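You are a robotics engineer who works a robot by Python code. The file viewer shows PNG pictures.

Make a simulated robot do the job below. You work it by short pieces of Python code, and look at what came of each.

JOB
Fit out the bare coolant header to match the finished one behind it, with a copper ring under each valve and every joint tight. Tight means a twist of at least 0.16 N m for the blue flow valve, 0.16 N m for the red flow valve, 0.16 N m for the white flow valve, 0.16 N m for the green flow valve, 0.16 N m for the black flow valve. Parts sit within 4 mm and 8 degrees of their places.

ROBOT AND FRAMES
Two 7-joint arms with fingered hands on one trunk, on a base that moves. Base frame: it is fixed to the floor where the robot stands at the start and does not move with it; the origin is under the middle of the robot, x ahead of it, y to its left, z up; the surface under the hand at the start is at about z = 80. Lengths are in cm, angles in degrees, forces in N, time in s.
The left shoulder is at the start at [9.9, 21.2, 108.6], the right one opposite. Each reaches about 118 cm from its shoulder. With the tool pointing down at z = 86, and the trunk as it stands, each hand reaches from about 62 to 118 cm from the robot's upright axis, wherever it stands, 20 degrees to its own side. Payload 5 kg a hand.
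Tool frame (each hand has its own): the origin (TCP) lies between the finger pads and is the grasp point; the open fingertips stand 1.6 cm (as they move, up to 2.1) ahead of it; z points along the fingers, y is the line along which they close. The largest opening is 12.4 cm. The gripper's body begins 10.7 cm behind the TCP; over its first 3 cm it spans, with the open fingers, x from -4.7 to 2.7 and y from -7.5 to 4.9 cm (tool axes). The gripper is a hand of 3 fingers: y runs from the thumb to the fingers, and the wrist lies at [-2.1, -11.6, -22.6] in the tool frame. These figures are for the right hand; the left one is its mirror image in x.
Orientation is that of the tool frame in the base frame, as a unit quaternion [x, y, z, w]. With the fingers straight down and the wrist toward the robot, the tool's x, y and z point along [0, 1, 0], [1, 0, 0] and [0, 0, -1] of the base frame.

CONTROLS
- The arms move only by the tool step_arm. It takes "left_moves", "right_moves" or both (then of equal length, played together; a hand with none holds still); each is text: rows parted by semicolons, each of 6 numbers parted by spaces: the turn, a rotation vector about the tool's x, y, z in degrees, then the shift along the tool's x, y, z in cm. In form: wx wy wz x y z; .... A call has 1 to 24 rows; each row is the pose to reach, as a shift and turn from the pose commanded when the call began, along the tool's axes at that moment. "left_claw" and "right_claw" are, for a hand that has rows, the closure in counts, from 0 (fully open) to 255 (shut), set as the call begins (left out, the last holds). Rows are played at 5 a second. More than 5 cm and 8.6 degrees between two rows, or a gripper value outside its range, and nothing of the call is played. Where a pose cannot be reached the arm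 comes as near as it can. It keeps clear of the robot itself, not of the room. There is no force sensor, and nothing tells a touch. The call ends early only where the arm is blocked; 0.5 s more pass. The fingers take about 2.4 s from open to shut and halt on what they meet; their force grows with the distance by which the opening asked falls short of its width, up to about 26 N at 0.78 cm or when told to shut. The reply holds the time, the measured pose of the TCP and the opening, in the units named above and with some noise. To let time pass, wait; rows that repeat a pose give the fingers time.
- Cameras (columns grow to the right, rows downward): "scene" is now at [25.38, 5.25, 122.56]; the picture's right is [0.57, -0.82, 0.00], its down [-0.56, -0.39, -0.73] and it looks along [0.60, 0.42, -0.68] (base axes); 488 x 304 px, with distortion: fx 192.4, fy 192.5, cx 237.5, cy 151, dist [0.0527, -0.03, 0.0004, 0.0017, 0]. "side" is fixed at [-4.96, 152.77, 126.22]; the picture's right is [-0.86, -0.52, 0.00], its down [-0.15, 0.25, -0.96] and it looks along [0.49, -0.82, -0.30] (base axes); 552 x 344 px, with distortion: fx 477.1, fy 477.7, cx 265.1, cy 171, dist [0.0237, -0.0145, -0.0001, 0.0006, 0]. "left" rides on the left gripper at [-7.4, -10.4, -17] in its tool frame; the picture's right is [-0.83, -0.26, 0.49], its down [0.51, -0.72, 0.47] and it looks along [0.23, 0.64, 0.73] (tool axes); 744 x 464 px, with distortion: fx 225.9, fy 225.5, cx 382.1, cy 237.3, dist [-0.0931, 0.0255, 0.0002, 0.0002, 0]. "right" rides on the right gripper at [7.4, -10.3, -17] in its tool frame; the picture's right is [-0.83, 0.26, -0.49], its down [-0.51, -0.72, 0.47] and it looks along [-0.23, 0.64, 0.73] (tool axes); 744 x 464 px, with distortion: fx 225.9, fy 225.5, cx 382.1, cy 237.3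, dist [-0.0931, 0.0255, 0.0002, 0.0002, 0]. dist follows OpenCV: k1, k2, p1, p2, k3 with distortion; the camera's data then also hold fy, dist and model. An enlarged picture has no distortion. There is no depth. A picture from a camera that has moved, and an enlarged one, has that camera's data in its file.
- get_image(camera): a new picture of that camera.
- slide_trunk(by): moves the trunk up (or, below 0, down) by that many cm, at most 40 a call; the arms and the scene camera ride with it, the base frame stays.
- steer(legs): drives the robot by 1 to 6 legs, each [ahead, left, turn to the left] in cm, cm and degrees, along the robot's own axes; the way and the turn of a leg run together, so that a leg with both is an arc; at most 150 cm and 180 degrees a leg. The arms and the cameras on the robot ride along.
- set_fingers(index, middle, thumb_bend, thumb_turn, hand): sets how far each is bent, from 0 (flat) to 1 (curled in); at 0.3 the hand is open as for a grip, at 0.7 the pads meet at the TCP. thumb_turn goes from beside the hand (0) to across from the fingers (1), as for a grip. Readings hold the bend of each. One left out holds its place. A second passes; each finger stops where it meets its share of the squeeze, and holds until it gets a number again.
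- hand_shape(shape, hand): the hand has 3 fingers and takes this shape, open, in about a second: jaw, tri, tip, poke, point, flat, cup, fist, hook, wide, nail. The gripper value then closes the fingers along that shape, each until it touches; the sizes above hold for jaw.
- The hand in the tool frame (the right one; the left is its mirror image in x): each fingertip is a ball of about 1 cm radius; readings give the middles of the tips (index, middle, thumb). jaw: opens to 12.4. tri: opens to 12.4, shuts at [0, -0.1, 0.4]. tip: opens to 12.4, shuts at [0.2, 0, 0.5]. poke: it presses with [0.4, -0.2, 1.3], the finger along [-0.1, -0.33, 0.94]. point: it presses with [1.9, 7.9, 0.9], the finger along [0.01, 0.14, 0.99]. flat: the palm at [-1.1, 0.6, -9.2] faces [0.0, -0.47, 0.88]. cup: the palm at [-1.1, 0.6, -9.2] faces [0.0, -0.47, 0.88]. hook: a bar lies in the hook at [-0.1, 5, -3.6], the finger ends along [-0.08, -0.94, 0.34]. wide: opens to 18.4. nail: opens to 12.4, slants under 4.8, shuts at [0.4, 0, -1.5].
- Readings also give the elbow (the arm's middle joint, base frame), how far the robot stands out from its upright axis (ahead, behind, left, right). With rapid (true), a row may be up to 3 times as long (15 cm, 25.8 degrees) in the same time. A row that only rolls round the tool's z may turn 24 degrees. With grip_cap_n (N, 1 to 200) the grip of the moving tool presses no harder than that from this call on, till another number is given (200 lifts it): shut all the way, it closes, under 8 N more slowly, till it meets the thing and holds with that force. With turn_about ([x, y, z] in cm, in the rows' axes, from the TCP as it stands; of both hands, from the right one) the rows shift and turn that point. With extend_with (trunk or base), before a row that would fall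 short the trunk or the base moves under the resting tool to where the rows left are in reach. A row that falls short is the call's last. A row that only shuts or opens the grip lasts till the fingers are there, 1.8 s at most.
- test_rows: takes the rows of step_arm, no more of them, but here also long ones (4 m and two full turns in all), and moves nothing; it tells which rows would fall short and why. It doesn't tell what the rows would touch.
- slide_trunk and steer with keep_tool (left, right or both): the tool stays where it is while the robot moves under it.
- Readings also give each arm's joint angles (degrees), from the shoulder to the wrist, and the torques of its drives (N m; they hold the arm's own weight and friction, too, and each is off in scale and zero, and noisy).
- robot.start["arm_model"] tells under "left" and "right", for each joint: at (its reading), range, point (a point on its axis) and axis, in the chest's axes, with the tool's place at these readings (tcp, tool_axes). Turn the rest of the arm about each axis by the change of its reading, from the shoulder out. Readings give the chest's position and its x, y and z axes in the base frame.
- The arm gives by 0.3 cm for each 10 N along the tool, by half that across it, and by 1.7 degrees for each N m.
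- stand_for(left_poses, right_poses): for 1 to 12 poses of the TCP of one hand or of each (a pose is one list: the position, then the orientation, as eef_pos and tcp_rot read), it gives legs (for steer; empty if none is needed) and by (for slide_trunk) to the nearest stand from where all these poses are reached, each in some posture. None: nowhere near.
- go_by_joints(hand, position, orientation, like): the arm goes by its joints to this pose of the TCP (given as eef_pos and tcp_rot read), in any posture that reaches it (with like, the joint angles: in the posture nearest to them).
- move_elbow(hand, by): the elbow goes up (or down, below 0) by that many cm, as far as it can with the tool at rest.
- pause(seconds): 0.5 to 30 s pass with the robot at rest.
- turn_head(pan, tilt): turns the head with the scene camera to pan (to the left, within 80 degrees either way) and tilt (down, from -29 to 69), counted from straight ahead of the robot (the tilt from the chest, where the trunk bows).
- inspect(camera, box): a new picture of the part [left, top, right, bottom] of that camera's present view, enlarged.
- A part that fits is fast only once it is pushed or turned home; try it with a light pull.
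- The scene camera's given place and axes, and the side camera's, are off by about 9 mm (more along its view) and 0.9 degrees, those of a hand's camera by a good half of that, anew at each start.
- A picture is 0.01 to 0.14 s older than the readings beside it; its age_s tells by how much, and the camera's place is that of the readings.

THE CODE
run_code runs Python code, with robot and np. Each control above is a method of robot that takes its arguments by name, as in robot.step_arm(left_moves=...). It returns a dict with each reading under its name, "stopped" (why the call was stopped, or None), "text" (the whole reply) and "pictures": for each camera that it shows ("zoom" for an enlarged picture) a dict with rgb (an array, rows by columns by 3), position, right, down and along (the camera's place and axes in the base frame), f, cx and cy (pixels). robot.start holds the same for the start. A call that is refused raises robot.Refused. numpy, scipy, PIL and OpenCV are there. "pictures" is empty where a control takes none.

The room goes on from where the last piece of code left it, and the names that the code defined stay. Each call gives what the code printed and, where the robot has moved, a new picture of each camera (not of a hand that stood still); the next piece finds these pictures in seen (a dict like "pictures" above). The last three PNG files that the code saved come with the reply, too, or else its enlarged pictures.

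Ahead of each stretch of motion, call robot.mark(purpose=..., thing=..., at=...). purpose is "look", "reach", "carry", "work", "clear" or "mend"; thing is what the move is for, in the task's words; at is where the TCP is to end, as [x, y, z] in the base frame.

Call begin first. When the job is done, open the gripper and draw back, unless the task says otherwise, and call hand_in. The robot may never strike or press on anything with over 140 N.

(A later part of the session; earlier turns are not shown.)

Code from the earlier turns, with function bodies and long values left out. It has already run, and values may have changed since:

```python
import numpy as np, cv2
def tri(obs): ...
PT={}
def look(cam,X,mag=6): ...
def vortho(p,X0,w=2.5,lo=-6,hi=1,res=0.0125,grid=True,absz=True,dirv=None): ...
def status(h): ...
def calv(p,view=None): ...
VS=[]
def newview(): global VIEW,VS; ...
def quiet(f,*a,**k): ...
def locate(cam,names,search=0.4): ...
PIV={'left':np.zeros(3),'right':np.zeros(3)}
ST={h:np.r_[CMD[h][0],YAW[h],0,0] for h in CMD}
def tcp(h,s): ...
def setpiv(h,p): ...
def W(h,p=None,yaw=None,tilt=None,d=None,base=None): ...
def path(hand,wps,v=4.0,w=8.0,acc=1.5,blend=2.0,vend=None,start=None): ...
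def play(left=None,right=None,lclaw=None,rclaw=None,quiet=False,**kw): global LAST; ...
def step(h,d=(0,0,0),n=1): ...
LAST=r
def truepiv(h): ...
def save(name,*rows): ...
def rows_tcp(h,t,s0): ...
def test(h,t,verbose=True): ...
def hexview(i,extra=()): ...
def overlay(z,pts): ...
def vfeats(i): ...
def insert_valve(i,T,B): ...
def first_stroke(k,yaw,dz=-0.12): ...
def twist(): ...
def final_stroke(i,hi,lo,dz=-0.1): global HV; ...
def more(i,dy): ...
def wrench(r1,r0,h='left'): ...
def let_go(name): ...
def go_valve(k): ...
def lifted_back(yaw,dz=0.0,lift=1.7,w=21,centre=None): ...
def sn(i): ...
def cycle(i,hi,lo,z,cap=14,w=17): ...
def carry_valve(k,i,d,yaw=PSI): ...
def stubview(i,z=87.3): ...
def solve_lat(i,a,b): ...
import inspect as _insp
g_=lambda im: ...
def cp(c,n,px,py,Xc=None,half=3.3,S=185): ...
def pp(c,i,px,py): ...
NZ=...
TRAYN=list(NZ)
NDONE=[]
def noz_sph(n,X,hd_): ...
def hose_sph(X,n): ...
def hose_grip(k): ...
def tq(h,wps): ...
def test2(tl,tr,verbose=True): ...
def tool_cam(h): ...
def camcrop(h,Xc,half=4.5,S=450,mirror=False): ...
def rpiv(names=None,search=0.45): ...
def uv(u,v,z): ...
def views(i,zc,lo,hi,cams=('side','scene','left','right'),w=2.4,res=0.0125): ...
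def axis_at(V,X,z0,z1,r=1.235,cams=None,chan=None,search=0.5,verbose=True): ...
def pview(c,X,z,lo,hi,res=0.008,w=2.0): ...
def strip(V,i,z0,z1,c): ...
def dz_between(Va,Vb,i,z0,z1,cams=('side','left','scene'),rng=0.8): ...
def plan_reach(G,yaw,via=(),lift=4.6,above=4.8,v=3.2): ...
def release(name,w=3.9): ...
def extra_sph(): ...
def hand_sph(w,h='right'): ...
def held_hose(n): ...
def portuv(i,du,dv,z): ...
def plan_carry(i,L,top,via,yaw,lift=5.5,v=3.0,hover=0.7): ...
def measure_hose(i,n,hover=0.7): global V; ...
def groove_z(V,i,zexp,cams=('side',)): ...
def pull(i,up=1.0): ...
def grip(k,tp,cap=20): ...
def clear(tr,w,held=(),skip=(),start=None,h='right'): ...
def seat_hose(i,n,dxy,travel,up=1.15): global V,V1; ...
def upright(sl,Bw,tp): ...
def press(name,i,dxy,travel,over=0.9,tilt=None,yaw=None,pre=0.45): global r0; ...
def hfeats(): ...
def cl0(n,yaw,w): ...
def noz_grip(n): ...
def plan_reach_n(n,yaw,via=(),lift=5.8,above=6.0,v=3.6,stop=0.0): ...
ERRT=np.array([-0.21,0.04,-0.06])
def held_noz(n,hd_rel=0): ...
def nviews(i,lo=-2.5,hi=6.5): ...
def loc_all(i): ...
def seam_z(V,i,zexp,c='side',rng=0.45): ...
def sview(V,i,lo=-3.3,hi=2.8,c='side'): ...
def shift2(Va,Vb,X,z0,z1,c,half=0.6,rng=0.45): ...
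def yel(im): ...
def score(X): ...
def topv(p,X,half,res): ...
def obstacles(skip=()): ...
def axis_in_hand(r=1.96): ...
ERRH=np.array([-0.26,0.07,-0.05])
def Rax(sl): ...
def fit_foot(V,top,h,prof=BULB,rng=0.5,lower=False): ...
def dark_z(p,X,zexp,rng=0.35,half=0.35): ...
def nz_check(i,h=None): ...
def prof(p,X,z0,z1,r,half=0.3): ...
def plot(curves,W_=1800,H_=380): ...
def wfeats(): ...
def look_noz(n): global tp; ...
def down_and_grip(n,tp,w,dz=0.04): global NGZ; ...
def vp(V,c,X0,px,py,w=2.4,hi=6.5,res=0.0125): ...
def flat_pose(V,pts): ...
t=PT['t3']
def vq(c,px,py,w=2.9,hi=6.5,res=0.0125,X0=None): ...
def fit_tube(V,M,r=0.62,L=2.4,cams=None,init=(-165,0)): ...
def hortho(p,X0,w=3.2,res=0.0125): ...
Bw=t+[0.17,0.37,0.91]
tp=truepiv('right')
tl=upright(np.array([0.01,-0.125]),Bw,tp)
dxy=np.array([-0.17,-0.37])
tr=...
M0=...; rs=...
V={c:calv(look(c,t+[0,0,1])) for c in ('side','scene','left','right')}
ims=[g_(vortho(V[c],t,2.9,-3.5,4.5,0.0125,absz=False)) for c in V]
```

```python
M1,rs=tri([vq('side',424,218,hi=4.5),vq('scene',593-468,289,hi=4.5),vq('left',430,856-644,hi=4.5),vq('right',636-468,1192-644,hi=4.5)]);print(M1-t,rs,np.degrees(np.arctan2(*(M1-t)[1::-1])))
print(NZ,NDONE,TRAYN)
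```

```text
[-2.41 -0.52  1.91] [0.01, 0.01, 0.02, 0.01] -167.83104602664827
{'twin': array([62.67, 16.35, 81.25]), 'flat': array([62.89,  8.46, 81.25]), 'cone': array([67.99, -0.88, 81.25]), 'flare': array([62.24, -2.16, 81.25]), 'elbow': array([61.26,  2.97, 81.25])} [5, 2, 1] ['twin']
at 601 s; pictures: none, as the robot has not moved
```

```python
NDONE.append(3) if 3 not in NDONE else None
PT['m3']=M1
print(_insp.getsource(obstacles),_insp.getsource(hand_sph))
for y in (118,122,126,130,134):
    print(y,[cl0('twin',y,w) for w in (2.8,3.2,3.6)])
```

```text
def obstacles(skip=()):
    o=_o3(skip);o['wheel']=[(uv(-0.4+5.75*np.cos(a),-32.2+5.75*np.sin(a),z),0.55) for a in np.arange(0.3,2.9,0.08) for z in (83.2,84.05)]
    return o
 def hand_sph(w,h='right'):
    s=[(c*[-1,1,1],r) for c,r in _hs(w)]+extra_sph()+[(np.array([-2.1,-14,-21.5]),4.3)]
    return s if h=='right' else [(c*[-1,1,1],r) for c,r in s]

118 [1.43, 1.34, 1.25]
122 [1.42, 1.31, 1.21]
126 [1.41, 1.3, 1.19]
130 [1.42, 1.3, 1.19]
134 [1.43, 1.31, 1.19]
at 601 s; pictures: none, as the robot has not moved
```

```python
S_keep=ST['right'].copy();P_keep=PIV['right'].copy()
setpiv('right',[-0.36,-0.05,0.45]);print(ST['right'])
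for y in (124,130):
    s=ST['right'];e=noz_grip('twin')-ERRT
    via=[W('right',p=[55.5,33.5,105.5],yaw=90,tilt=(0,0)),W('right',p=[62.0,22.0,104.0],yaw=y-12,tilt=(0,0)),W('right',p=[e[0],e[1],97],yaw=y,tilt=(0,0))]
    tr=plan_reach_n('twin',y,via,lift=5.0,above=6,v=3.6,stop=4.5);print(len(tr));clear(tr,3.4);print(test('right',tr))
    print(np.array(tr).round(1))
ST['right']=S_keep;PIV['right']=P_keep
```

```text
[ 52.44  39.94 100.1   75.2    6.75  -2.47]
20
clear: [((0.5, 0, 'hand'), 'N3'), ((0.96, 0, 'hand'), 'H3'), ((1.8, 19, 'hand'), 'twin')]
True
[[ 52.4  39.9 100.6  75.2   6.7  -2.5]
 [ 52.4  39.9 101.9  75.2   6.7  -2.5]
 [ 52.5  39.8 103.9  75.5   6.6  -2.4]
 [ 53.4  37.9 105.2  79.9   4.6  -1.7]
 [ 54.8  35.  105.4  86.6   1.6  -0.6]
 [ 56.3  32.  105.3  92.8   0.   -0. ]
 [ 58.   29.2 104.9  98.3   0.    0. ]
 [ 59.6  26.3 104.6 103.8   0.    0. ]
 [ 61.2  23.4 104.2 109.3   0.    0. ]
 [ 62.2  20.8 102.5 114.6   0.    0. ]
 [ 62.5  18.8 100.1 118.8   0.    0. ]
 [ 62.8  17.1  97.9 122.4   0.    0. ]
 [ 62.9  16.3  95.5 124.    0.    0. ]
 [ 62.9  16.3  93.3 124.    0.    0. ]
 [ 62.9  16.3  91.5 124.    0.    0. ]
 [ 62.9  16.3  90.  124.    0.    0. ]
 [ 62.9  16.3  88.8 124.    0.    0. ]
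 [ 62.9  16.3  87.9 124.    0.    0. ]
 [ 62.9  16.3  87.3 124.    0.    0. ]
 [ 62.9  16.3  87.1 124.    0.    0. ]]
20
clear: [((0.5, 0, 'hand'), 'N3'), ((0.96, 0, 'hand'), 'H3'), ((1.91, 19, 'hand'), 'twin')]
True
[[ 52.4  39.9 100.6  75.2   6.7  -2.5]
 [ 52.4  39.9 101.9  75.2   6.7  -2.5]
 [ 52.5  39.8 103.9  75.5   6.6  -2.4]
 [ 53.4  37.9 105.2  79.9   4.6  -1.7]
 [ 54.8  35.  105.4  86.6   1.6  -0.6]
 [ 56.3  32.  105.3  93.5   0.   -0. ]
 [ 58.   29.2 104.9 100.6   0.    0. ]
 [ 59.6  26.3 104.6 107.6   0.    0. ]
 [ 61.2  23.4 104.2 114.6   0.    0. ]
 [ 62.2  20.8 102.5 120.6   0.    0. ]
 [ 62.5  18.8 100.1 124.8   0.    0. ]
 [ 62.8  17.1  97.9 128.4   0.    0. ]
 [ 62.9  16.3  95.5 130.    0.    0. ]
 [ 62.9  16.3  93.3 130.    0.    0. ]
 [ 62.9  16.3  91.5 130.    0.    0. ]
 [ 62.9  16.3  90.  130.    0.    0. ]
 [ 62.9  16.3  88.8 130.    0.    0. ]
 [ 62.9  16.3  87.9 130.    0.    0. ]
 [ 62.9  16.3  87.3 130.    0.    0. ]
 [ 62.9  16.3  87.1 130.    0.    0. ]]
at 601 s; pictures: scene, side
```

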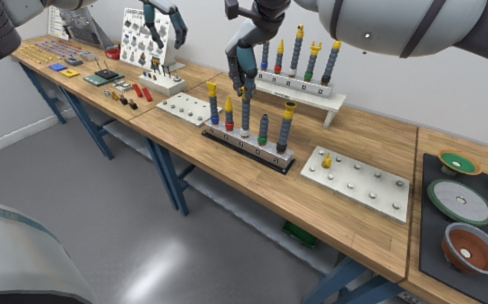

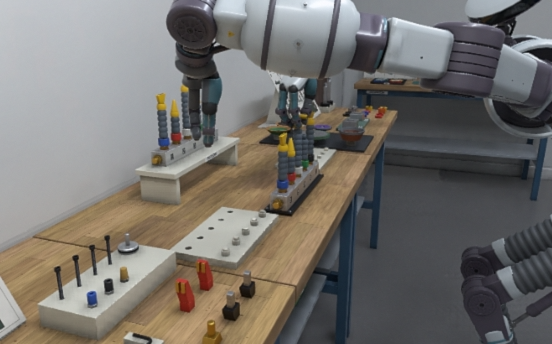

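```python
release('elbow nozzle',3.4)
setpiv('right',[-0.36,-0.05,0.45])
y=128;e=noz_grip('twin')-ERRT
via=[W('right',p=[55.5,33.5,105.5],yaw=90,tilt=(0,0)),W('right',p=[62.0,22.0,104.0],yaw=y-12,tilt=(0,0)),W('right',p=[e[0],e[1],97],yaw=y,tilt=(0,0))]
tr=plan_reach_n('twin',y,via,lift=5.0,above=6,v=3.6,stop=4.5);clear(tr,LAST['right_grip_width']);print(LAST['right_grip_width'])
assert LAST['right_grip_width']>3.0
robot.mark(purpose='reach',thing='twin nozzle',at=list(tcp('right',W('right',p=e,yaw=y,tilt=(0,0)))[0]))
play(right=tr)
o=look_noz('twin')
```

```text
clear: [((0.45, 0, 'hand'), 'N3'), ((0.91, 0, 'hand'), 'H3'), ((1.82, 19, 'hand'), 'twin')]
3.28
t 606.5 right cmd [62.57 16.12 87.57] yaw 128.0 err [-0.09  0.18 -0.21] [-0.15  0.07  0.07] w 3.3 [0.59, 0.59, 0.6, 1.0]
   tips [[0.89, 2.7, 0.58], [-1.6, 2.69, 0.47], [-0.05, -2.82, 0.33]] q [114.7, 25.7, -73.4, 87.3, 110.6, -81.2, -57.6] tau [48.81, -1.04, 18.34, 3.85, 1.2, 0.38, 0.06] elbow [53.08, -31.39, 102.14]
to grip [-0.04 -0.01  4.51] true-cmd [-0.25  0.03 -0.05]
z 82.0 {'scene': np.float64(0.0), 'right': np.float64(-0.49)} -> [-0.49 -0.11] res [-0.  0.]
at 607 s; pictures: scene, right, side, z1.png
```

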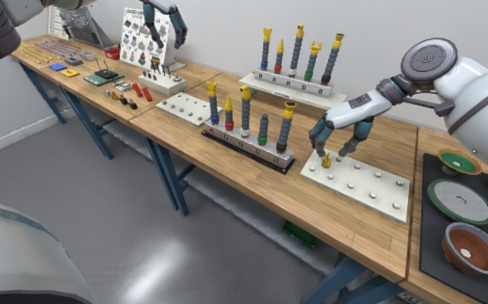

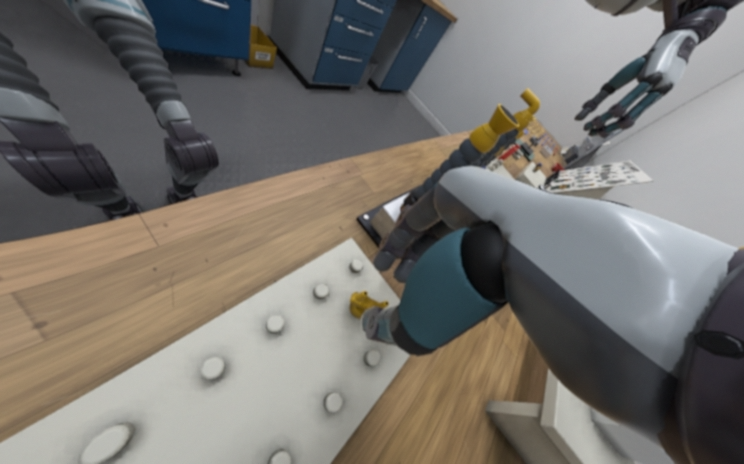

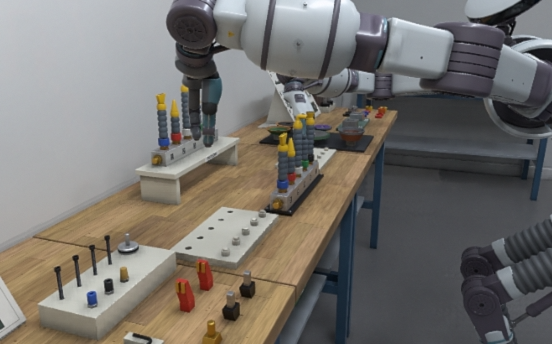

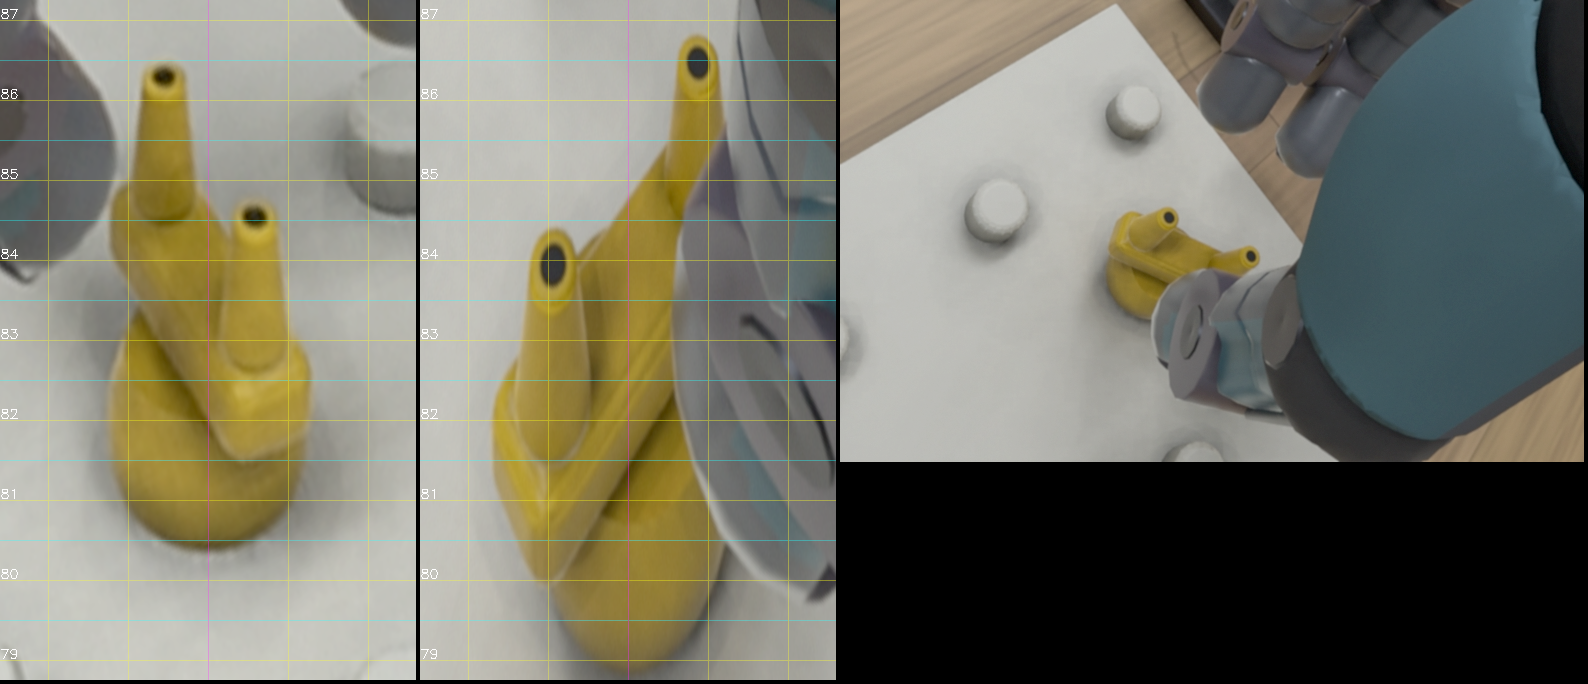

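```python
V={c:calv(look(c,NZ['twin']+[0,0,2])) for c in ('scene','right')}
ims=[g_(vortho(V[c],NZ['twin'],2.6,-2.5,6,0.0125)) for c in V]
X0=NZ['twin']
A,ra=tri([vq('scene',164,76,2.6,6,X0=X0),vq('right',697-420,63,2.6,6,X0=X0)]);B,rb=tri([vq('scene',254,216,2.6,6,X0=X0),vq('right',553-420,265,2.6,6,X0=X0)])
print((A+B)/2-X0,ra,rb,np.linalg.norm(A-B),np.degrees(np.arctan2(*(A-B)[1::-1])))
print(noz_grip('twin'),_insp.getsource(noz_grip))
```

```text
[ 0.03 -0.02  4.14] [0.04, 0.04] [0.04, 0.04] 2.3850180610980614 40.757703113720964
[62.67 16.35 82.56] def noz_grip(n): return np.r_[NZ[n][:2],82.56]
at 607 s; pictures: 3938_zoom.png, 3939_zoom.png
```

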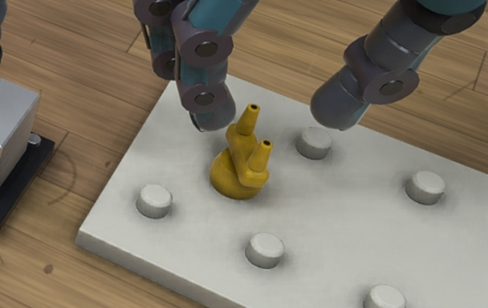

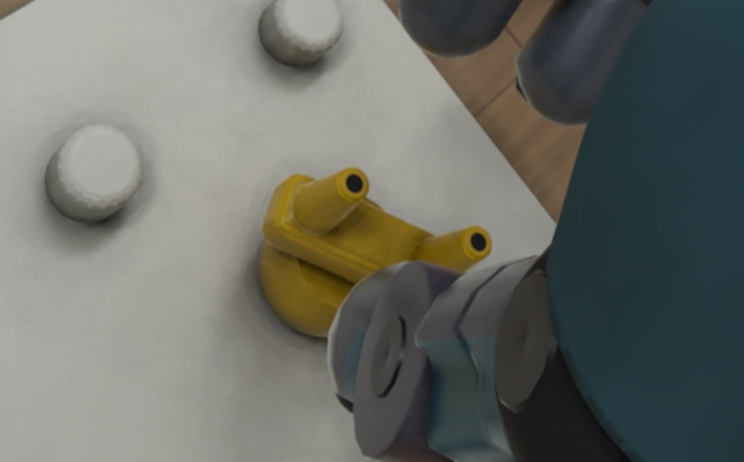

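```python
m=noz_grip('twin')+[0.01,-0.01,0.04]-tp;m[2]=max(m[2],82.56-ST['right'][2]);print(m)
tr=path('right',[W('right',d=m*[1,1,0.35],yaw=130.5),W('right',d=m,yaw=130.5)],v=1.4,acc=0.7,vend=0.3);clear(tr,3.3)
play(right=tr,quiet=True)
o=look_noz('twin')
```

```text
[ 0.05 -0.   -4.47]
clear: [((0.19, 6, 'hand'), 'peg5'), ((0.45, 6, 'hand'), 'twin'), ((1.89, 6, 'hand'), 'peg1')]
to grip [ 0.5  -0.47 -0.01] true-cmd [ 0.24 -0.42 -0.11]
z 82.0 {'scene': np.float64(0.0), 'right': np.float64(-0.07)} -> [-0.07 -0.02] res [-0. -0.]
at 608 s; pictures: scene, right, side, z1.png
```

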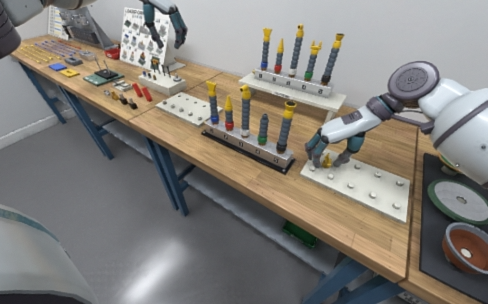

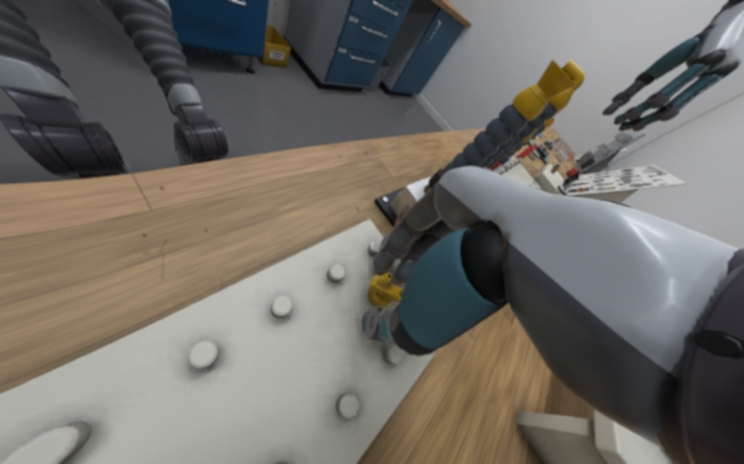

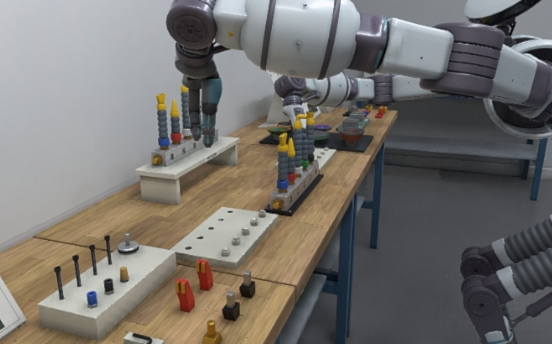

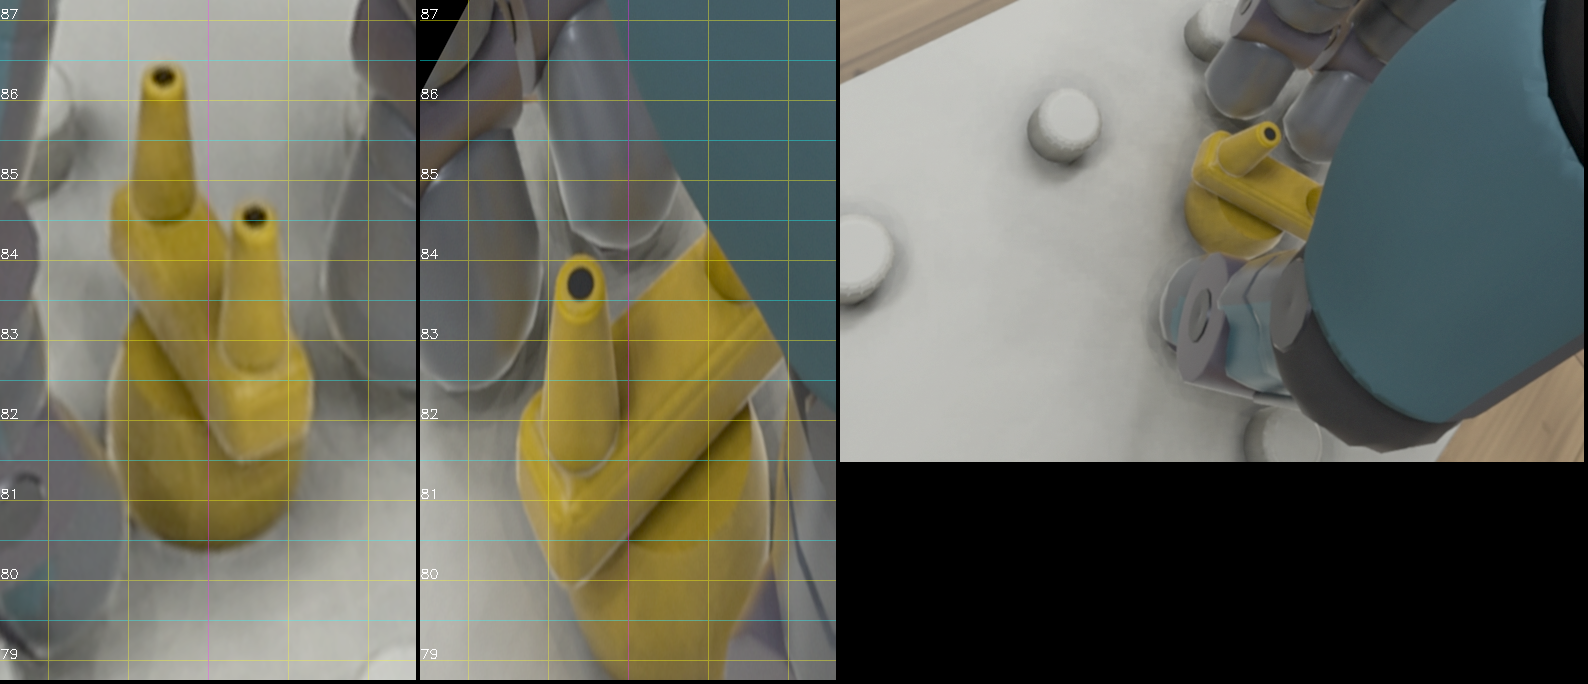

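```python
status(LAST) if True else None
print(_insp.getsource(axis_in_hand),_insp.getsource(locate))
```

```text
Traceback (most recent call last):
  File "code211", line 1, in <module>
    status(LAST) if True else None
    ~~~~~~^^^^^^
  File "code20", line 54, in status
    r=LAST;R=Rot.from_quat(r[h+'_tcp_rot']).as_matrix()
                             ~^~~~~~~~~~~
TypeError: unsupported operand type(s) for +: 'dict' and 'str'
at 608 s; pictures: none, as the robot has not moved
```

```python
status('right')
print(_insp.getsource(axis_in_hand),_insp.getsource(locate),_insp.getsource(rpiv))
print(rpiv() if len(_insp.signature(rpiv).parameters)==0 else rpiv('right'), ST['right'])
```

```text
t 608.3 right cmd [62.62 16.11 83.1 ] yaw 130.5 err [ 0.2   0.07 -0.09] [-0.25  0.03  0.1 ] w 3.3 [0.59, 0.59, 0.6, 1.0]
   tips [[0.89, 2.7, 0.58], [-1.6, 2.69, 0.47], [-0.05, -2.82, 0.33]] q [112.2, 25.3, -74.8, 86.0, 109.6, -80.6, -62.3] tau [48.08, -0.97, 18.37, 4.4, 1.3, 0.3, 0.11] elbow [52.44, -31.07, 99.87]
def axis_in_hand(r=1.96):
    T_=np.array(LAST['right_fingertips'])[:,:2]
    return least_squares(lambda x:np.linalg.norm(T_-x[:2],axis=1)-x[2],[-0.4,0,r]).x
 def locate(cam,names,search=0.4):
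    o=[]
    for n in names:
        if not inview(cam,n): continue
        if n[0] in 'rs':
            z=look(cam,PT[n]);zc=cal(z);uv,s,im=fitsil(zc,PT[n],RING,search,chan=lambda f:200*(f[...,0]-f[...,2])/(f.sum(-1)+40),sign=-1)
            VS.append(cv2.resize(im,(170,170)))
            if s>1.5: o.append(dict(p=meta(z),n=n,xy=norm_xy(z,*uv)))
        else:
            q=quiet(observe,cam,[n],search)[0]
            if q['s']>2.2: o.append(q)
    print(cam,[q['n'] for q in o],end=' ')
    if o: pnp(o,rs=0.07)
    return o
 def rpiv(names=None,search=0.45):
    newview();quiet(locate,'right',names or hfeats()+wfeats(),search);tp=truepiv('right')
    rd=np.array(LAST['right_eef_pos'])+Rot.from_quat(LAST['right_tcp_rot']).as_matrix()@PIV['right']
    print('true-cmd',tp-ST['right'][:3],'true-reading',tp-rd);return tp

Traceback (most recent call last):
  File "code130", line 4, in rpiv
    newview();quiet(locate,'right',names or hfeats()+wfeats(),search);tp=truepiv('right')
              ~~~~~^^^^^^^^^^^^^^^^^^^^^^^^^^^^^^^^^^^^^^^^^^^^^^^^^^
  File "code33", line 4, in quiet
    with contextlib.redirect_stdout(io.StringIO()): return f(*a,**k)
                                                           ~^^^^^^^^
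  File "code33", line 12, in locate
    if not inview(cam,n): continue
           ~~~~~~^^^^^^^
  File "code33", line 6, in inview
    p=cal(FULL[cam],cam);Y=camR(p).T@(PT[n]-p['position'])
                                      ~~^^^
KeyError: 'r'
at 608 s; pictures: none, as the robot has not moved
```

```python
print(hfeats(),wfeats(),[k for k in PT])
newview();VS.clear() if 'VS' in globals() else None
o=locate('right',hfeats()+wfeats())
print(truepiv('right')-ST['right'][:3])
newview()
print('uncorrected',truepiv('right')-ST['right'][:3])
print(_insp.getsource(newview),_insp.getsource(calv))
```

```text
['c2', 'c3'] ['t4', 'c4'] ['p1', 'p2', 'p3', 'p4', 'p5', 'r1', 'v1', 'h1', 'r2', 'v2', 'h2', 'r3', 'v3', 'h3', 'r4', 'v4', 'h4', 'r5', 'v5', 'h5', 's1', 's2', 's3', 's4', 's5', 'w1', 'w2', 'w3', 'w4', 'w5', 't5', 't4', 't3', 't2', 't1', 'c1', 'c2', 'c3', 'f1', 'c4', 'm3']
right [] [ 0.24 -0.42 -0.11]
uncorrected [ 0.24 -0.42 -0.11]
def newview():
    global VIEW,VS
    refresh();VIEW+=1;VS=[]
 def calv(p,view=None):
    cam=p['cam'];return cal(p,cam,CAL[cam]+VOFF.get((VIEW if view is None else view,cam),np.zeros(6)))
at 608 s; pictures: 3966_zoom.png, 3967_zoom.png, 3968_zoom.png
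```

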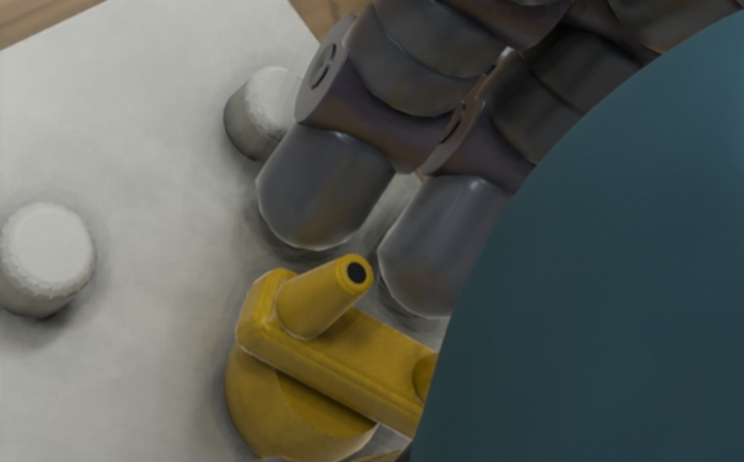

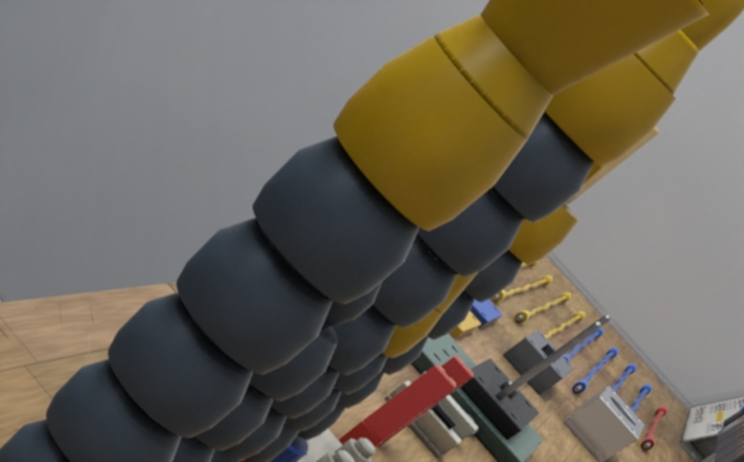

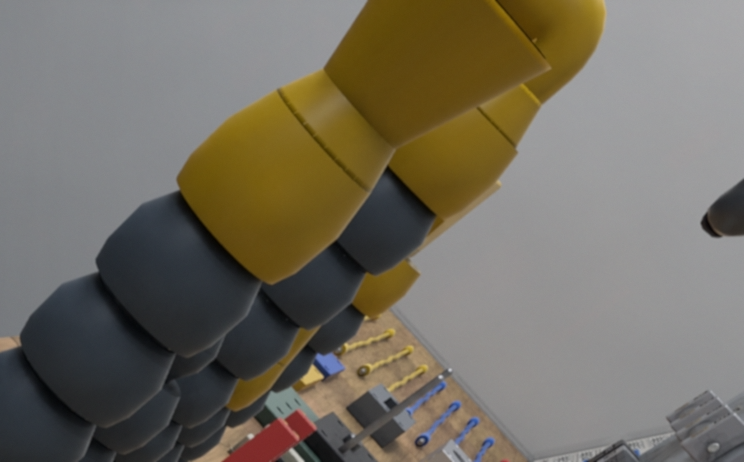

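```python
print(PT['c2'],PT['c3'],A,B)
newview();o=locate('right',['c2','c3'],0.9);tp=truepiv('right');print(tp-ST['right'][:3],tp-noz_grip('twin'))
z=calv(look('right',NZ['twin']+[0,0,2]))
save('z1.png',[g_(vortho(z,NZ['twin'],2.6,-2.5,6,0.0125))])
```

```text
[63.58 17.13 85.42] [61.76 15.56 85.44] [63.6 17.1 85.4] [61.8  15.54 85.38]
right ['c3'] pnp right [ 0.    0.   -0.    0.22 -0.63  0.04] res mm [ 0.   -0.01]
[-0.21 -0.1   0.27] [ 0.05 -0.14  0.36]
at 608 s; pictures: z1.png
```

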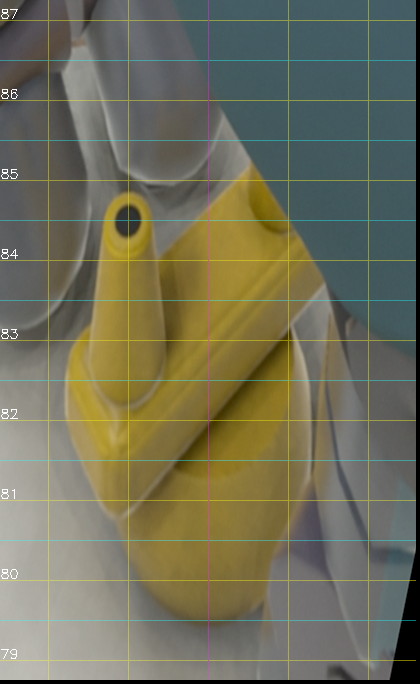

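```python
tp=ST['right'][:3]+[-0.25,0.12,-0.05];NGZ=tp[2]-81.25;print(NGZ)
play(right=step('right'),rclaw=255,grip_cap_n=20)
print(axis_in_hand())
newview();quiet(locate,'scene',['t4','c4'])
z=calv(look('scene',NZ['twin']+[0,0,2]))
save('z1.png',[g_(vortho(z,NZ['twin'],2.6,-2.5,6,0.0125)),g_(look('right',tp-[0,0,0],4)['rgb'])])
```

```text
1.3541317006426965
t 609.7 right cmd [62.62 16.11 83.1 ] yaw 130.5 err [ 0.2   0.06 -0.08] [-0.25  0.03  0.1 ] w 1.46 [0.66, 0.65, 0.66, 1.0]
   tips [[0.76, 1.55, 0.53], [-1.47, 1.89, 0.45], [-0.01, -1.68, 0.25]] q [112.2, 25.3, -74.7, 86.0, 109.6, -80.6, -62.3] tau [48.13, -1.38, 18.19, 4.14, 1.33, 0.19, 0.08] elbow [52.44, -31.07, 99.87]
[-0.59  0.17  1.94]
at 610 s; pictures: scene, right, side, z1.png
```

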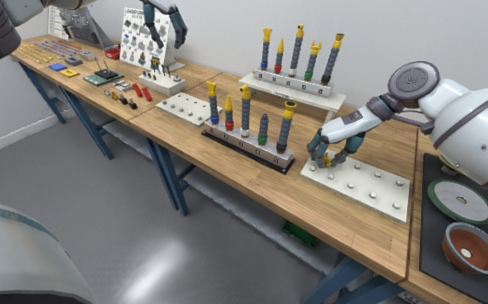

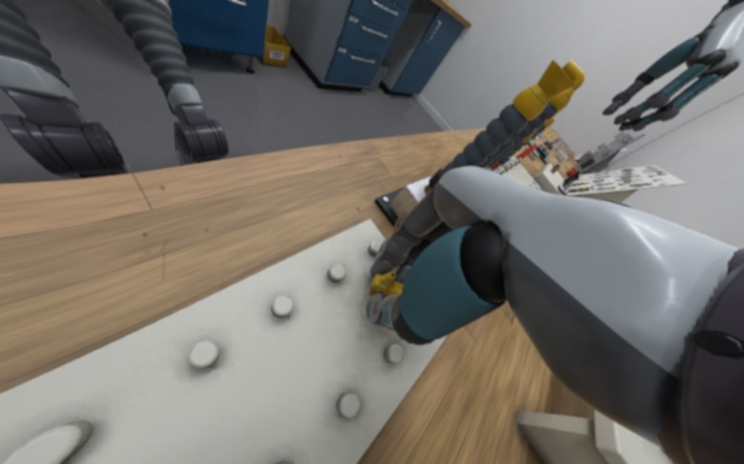

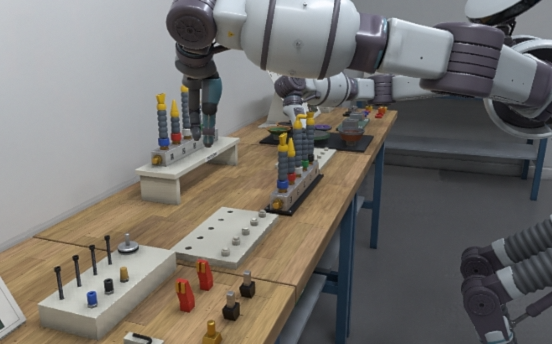

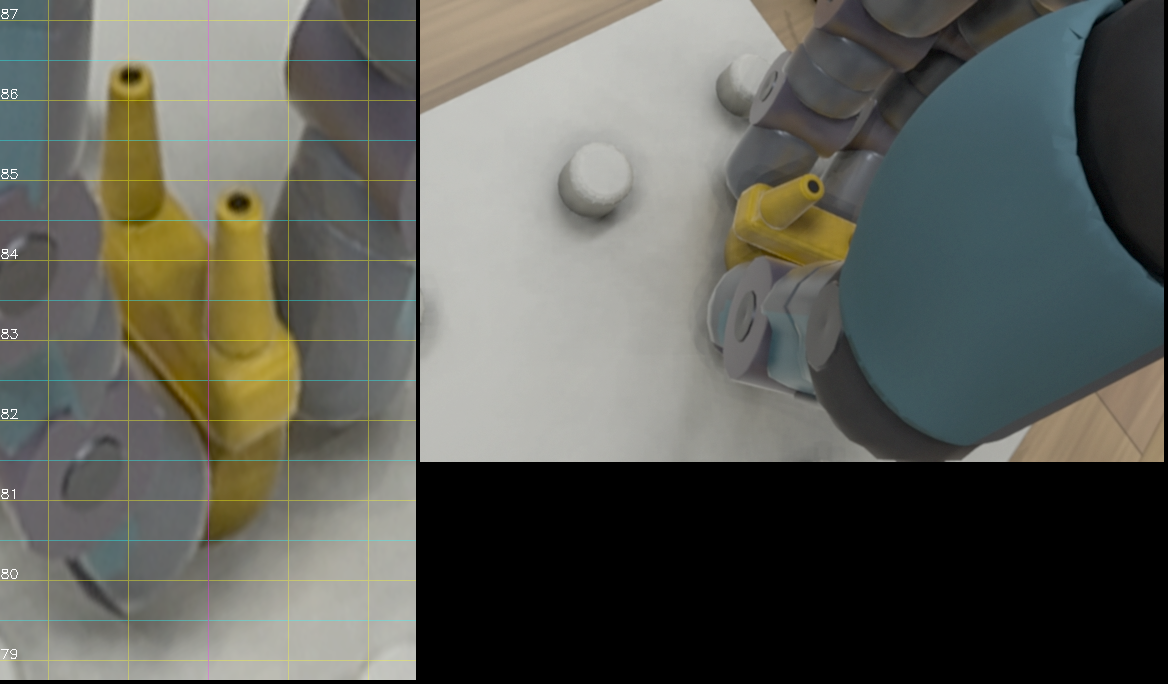

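```python
setpiv('right',[-0.5,0.15,0.45]);yf=4.2
held=held_noz('twin',-83.5)
Hv=np.r_[PT['w4'][:2],PT['t4'][2]+NGZ+0.7]-ERRH;print(Hv,ERRH)
s=np.r_[Hv,yf,0,0]
for w in (1.5,3.4): clear([s-[0,0,2.1,0,0,0]],w,held if w<2 else (),skip=('twin','H4'),start=s+[0,0,9,0,0,0])
for via in ([(portuv(5,9,-6,2.0),95),(portuv(4,8,-3,5.0),45),(portuv(4,2,0,4.5),8)],
            [(portuv(5,9,-6,-2.0),100),(portuv(4,9,-2,1.0),45),(portuv(4,6,0,1.2),8)],
            [(portuv(5,8,-7,3.0),95),(portuv(5,4,1,6.2),45),(portuv(4,0.5,-0.5,5.5),8)]):
    tr=plan_carry(4,NGZ,PT['t4'][2],via,yf,lift=6,v=3.6);print(len(tr),end=' ');clear(tr,1.5,held,skip=('twin',));print(test('right',tr))
```

```text
[53.8  33.82 97.62] [-0.26  0.07 -0.05]
clear: []
clear: []
26 clear: [((0.75, 25, 'held'), 'H4'), ((0.76, 0, 'hand'), 'peg5')]
True
26 clear: [((0.75, 25, 'held'), 'H4'), ((0.76, 0, 'hand'), 'peg5')]
True
26 clear: [((0.75, 25, 'held'), 'H4'), ((0.76, 0, 'hand'), 'peg5'), ((1.87, 15, 'hand'), 'N5')]
True
at 610 s; pictures: scene, side
```

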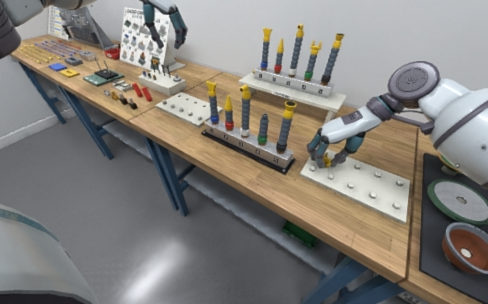

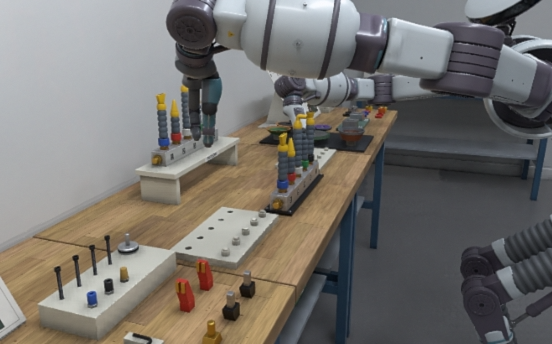

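```python
wp=[W('right',d=[0,0,2.0]),W('right',d=[0,0,5.5],yaw=122),W('right',p=portuv(5,8.5,-6,98.0),yaw=85),W('right',p=portuv(4,8,-2,100.5),yaw=45),W('right',p=portuv(4,3,0,100.3),yaw=14),W('right',p=Hv+[0,0,1.0],yaw=yf),W('right',p=Hv,yaw=yf)]
tr=path('right',wp,v=3.6,w=8.3,acc=0.7,blend=2.5,vend=0.45);print(len(tr));c=clear(tr,1.5,held,skip=('twin',));ok=test('right',tr)
print(np.array(tr).round(1)[:,:4].tolist())
if ok and len(tr)<=24 and c>0.5:
    robot.mark(purpose='carry',thing='twin nozzle',at=list(tcp('right',W('right',p=Hv-[0,0,2.08],yaw=yf))[0]))
    play(right=tr);TRAYN.clear()
    loc_all(4);t=PT['t4']
    V={c:calv(look(c,t+[0,0,2])) for c in ('side','scene','left','right')}
    ims=[g_(vortho(V[c],t,2.9,-1.5,6.5,0.0125,absz=False)) for c in V]
    save('a.png',ims[:2],ims[2:]);print(truepiv('right')-t,LAST['right_grip_width'])
```

```text
23
clear: [((0.75, 22, 'held'), 'H4'), ((0.77, 0, 'hand'), 'peg5')]
[[62.9, 16.5, 83.1, 130.5], [62.9, 16.5, 84.3, 130.3], [62.9, 16.5, 86.0, 127.2], [62.9, 16.8, 88.2, 121.5], [63.2, 17.9, 90.2, 114.3], [63.5, 19.4, 92.3, 106.4], [63.7, 20.8, 94.4, 98.5], [64.0, 22.3, 96.5, 90.6], [64.0, 23.9, 98.0, 82.7], [63.6, 25.9, 98.6, 74.8], [63.1, 27.8, 99.1, 66.9], [62.6, 29.8, 99.6, 59.0], [62.1, 31.8, 100.1, 51.2], [61.4, 33.3, 100.4, 43.3], [60.1, 33.7, 100.4, 35.4], [58.8, 34.0, 100.4, 27.8], [57.7, 34.2, 100.3, 21.2], [56.7, 34.3, 100.2, 15.5], [55.6, 34.2, 99.8, 10.9], [54.6, 34.0, 99.1, 7.3], [53.9, 33.8, 98.6, 4.6], [53.8, 33.8, 97.9, 4.2], [53.8, 33.8, 97.6, 4.2]]
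t 614.6 right cmd [53.62 34.31 98.07] yaw 4.2 err [ 0.01  0.06 -0.06] [ 0.24  0.09 -0.07] w 1.46 [0.66, 0.65, 0.66, 1.0]
   tips [[0.84, 1.62, 0.5], [-1.59, 1.8, 0.4], [0.05, -1.67, 0.24]] q [138.7, 2.6, -88.5, 99.6, 66.7, -97.8, 100.9] tau [43.45, 1.68, 17.97, -2.93, -1.03, -0.24, 0.09] elbow [52.25, -12.03, 119.82]
scene ['c4'] pnp scene [ 0.   -0.   -0.   -0.05 -0.01 -0.01] res mm [-0. -0.]
left ['c4'] pnp left [ 0.   -0.   -0.   -0.04 -0.03  0.  ] res mm [-0. -0.]
right ['c4'] pnp right [-0.   -0.   -0.   -0.05  0.06 -0.03] res mm [-0.  0.]
[0.09 0.1  2.  ] 1.46
at 615 s; pictures: scene, right, side, a.png
```

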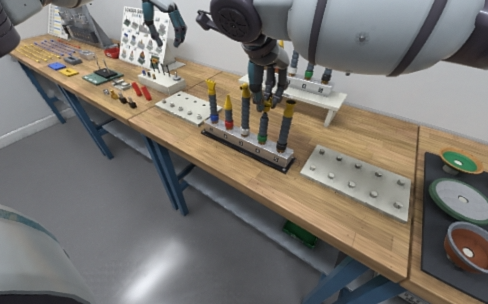

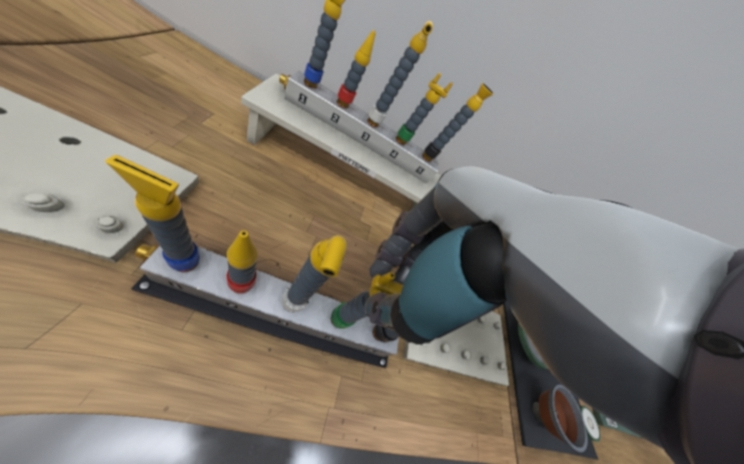

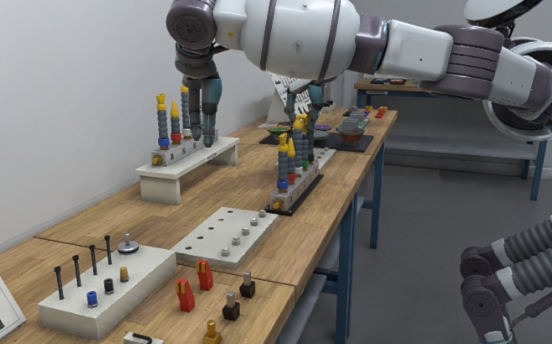

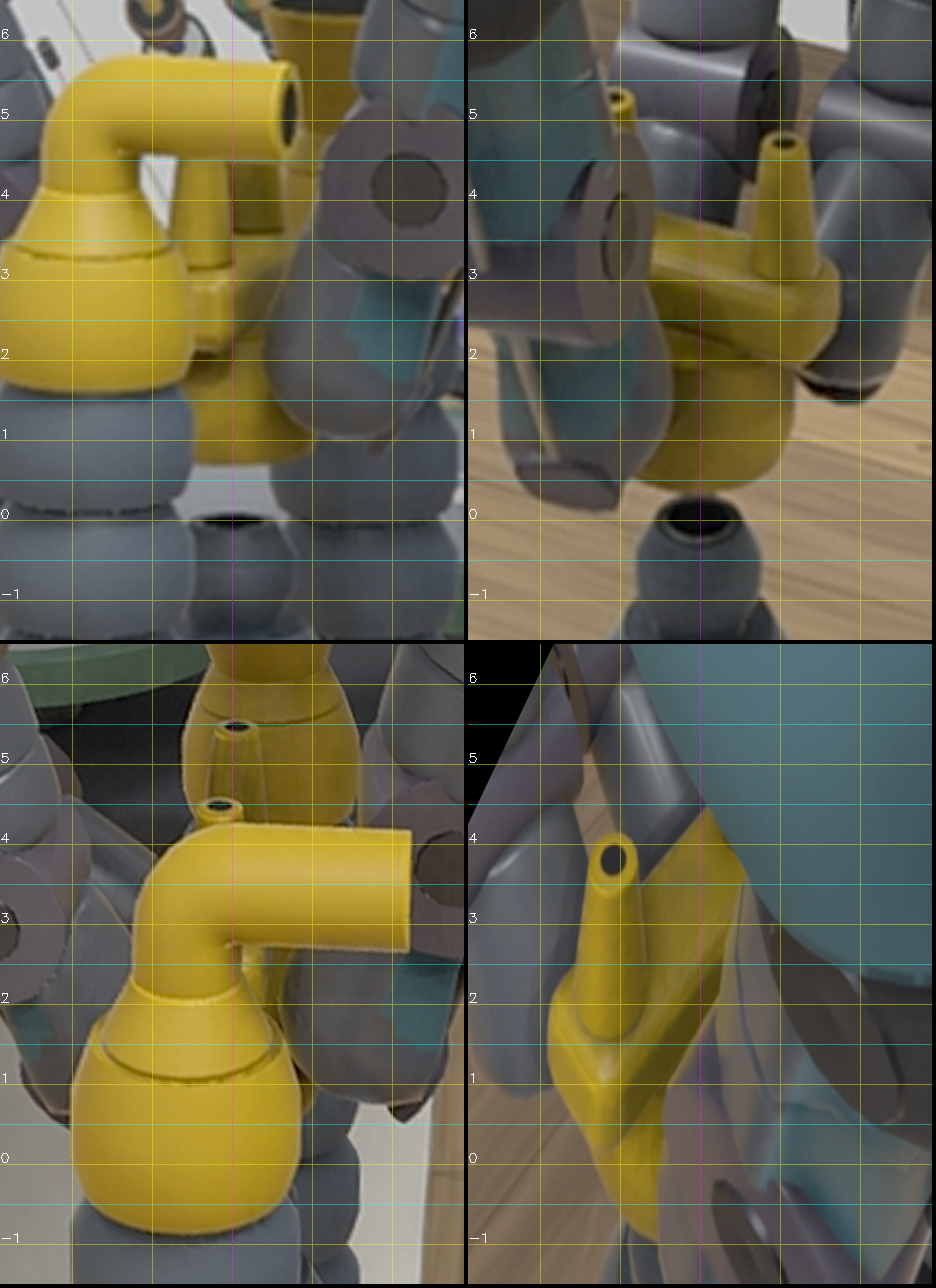

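```python
A,ra=tri([vq('scene',618-468,97),vq('left',219,805-644),vq('right',613-468,859-644)]);B,rb=tri([vq('scene',784-468,143),vq('left',237,726-644)])
print(A-t,B-t,ra,rb,(A+B)/2-t,np.linalg.norm(A-B),np.degrees(np.arctan2(*(A-B)[1::-1])),np.degrees(np.arcsin((A-B)[2]/2.4)))
H,rs=tri([vq('side',232,521),vq('scene',699-468,519)]);print('hole',H-t,rs)
top=(A+B)/2
Bw,sl,ims=fit_foot({c:V[c] for c in ('side','scene','right')},top,4.16,rng=0.6,lower=True);print('foot',Bw-t,'sl',sl,np.degrees(np.linalg.norm(sl)))
save('a.png',ims)
```

```text
[-0.15  1.26  4.98] [ 0.23 -1.13  4.98] [0.06, 0.06, 0.09] [0.02, 0.02] [0.04 0.06 4.98] 2.4241973421975134 99.18104248029243 -0.09973223664544034
hole [-0.    0.02 -0.  ] [0.01, 0.01]
foot [0.17 0.26 0.83] sl [-0.03 -0.05] 3.2483611951496028
at 615 s; pictures: a.png
```

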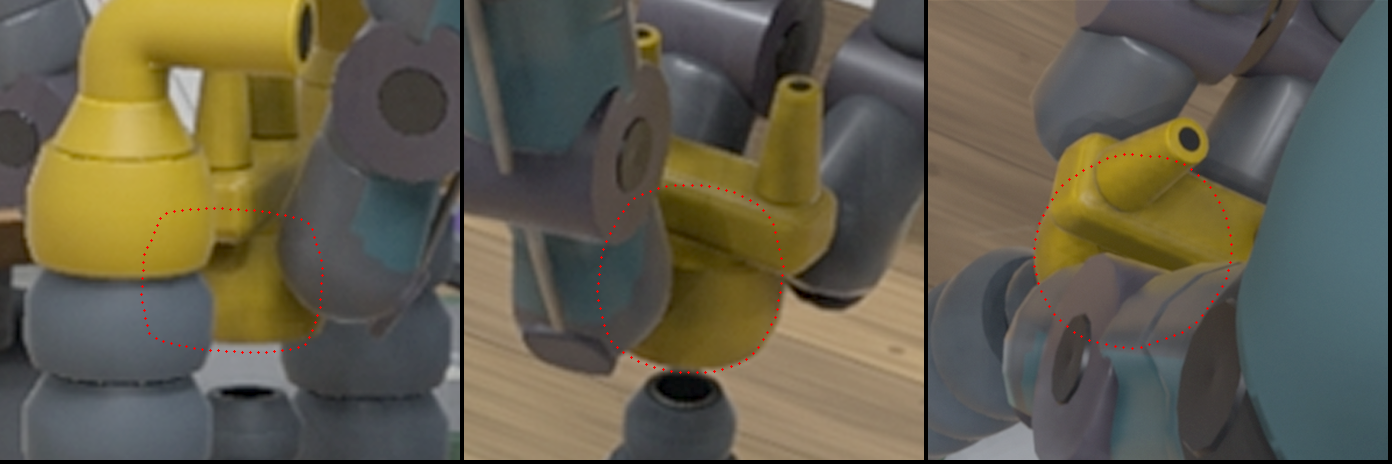

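```python
A,ra=tri([vq('scene',618-468,97),vq('left',219,805-644)])
print(A-t,B-t,ra,rb,(A+B)/2-t,np.linalg.norm(A-B),np.degrees(np.arctan2(*(A-B)[1::-1])),np.degrees(np.arcsin((A-B)[2]/2.4)))
top=(A+B)/2
for h in (4.16,4.08):
    Bw,sl,ims=fit_foot({c:V[c] for c in ('side','scene','left','right')},top,h,rng=0.6,lower=True);print('foot',Bw-t,'sl',sl,np.degrees(np.linalg.norm(sl)))
save('a.png',ims[:2],ims[2:])
```

```text
[-0.16  1.18  5.  ] [ 0.23 -1.13  4.98] [0.0, 0.0] [0.02, 0.02] [0.04 0.02 4.99] 2.3409383022979675 99.6796603480429 0.41053663518971123
foot [0.11 0.25 0.84] sl [-0.02 -0.05] 3.2665594394739186
foot [0.06 0.27 0.92] sl [-0.01 -0.06] 3.5282809909414445
at 615 s; pictures: a.png
```

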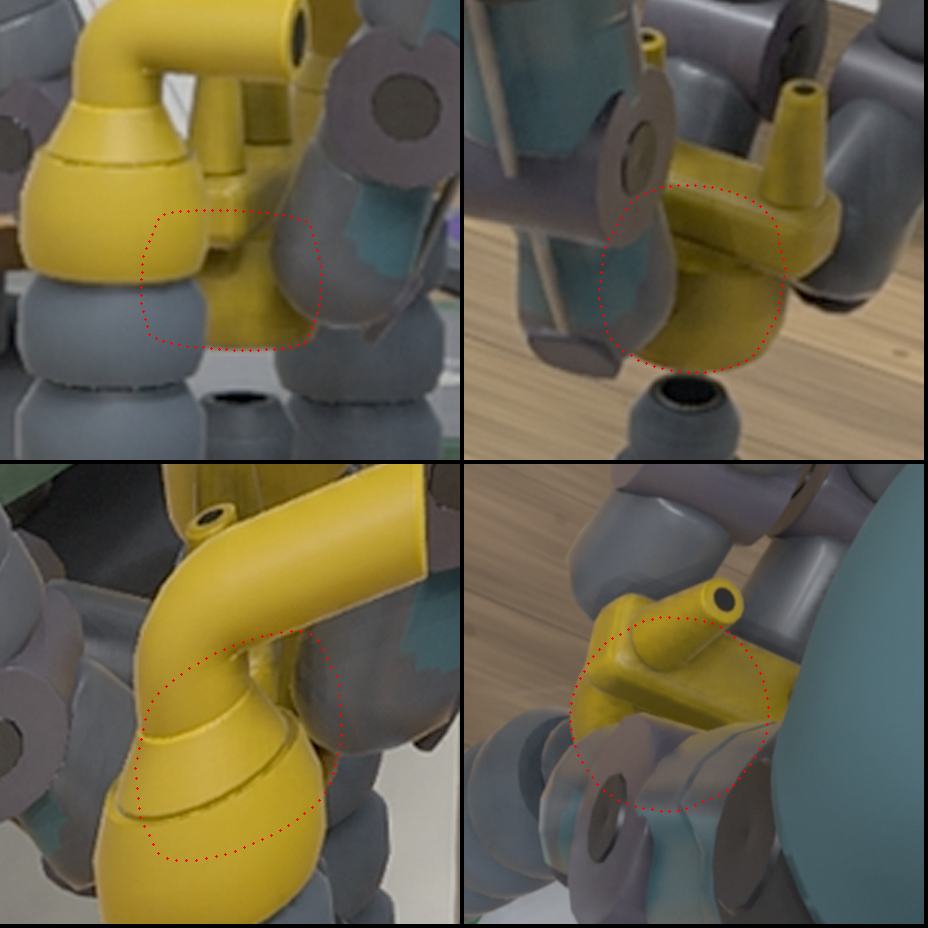

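```python
Bw=t+[0.1,0.19,0.88];tp=truepiv('right')
tl=upright(np.array([-0.015,-0.035]),Bw,tp);print(tl,PIV['right'],ST['right'])
dxy=np.array([-0.1,-0.19])
press('twin nozzle',4,dxy,2.26,over=1.15,tilt=tl,yaw=5.4)
V={c:calv(look(c,t+[0,0,1])) for c in ('side','scene','left','right')}
ims=[g_(vortho(V[c],t,2.9,-3.5,4.5,0.0125,absz=False)) for c in V]
save('a.png',ims[:2],ims[2:]);print(truepiv('right')-t,LAST['right_grip_width'])
```

```text
[ 1.   -1.94] [-0.41  0.17  1.57] [53.81 33.91 96.5   4.2   0.    0.  ]
t 617.0 right cmd [53.53 34.17 94.65] yaw 5.4 err [0.01 0.06 0.77] [ 0.38 -0.41 -0.13] w 1.48 [0.67, 0.66, 0.66, 1.0]
   tips [[0.87, 1.53, 0.39], [-1.59, 1.8, 0.4], [0.12, -1.59, 0.28]] q [137.0, 2.1, -89.7, 99.3, 65.7, -97.6, 99.6] tau [31.5, 0.14, 8.2, 0.54, 1.88, -0.66, -0.25] elbow [52.62, -11.09, 118.4]
by torques: F [ -3.38  -5.06 -20.49] M [ 0.49 -0.45  0.17] | spring-back [-0.09 -0.14 -2.59] [-1.88  0.34  1.14]
[-0.05  0.03 -1.48] 1.48
at 617 s; pictures: scene, right, side, a.png
```

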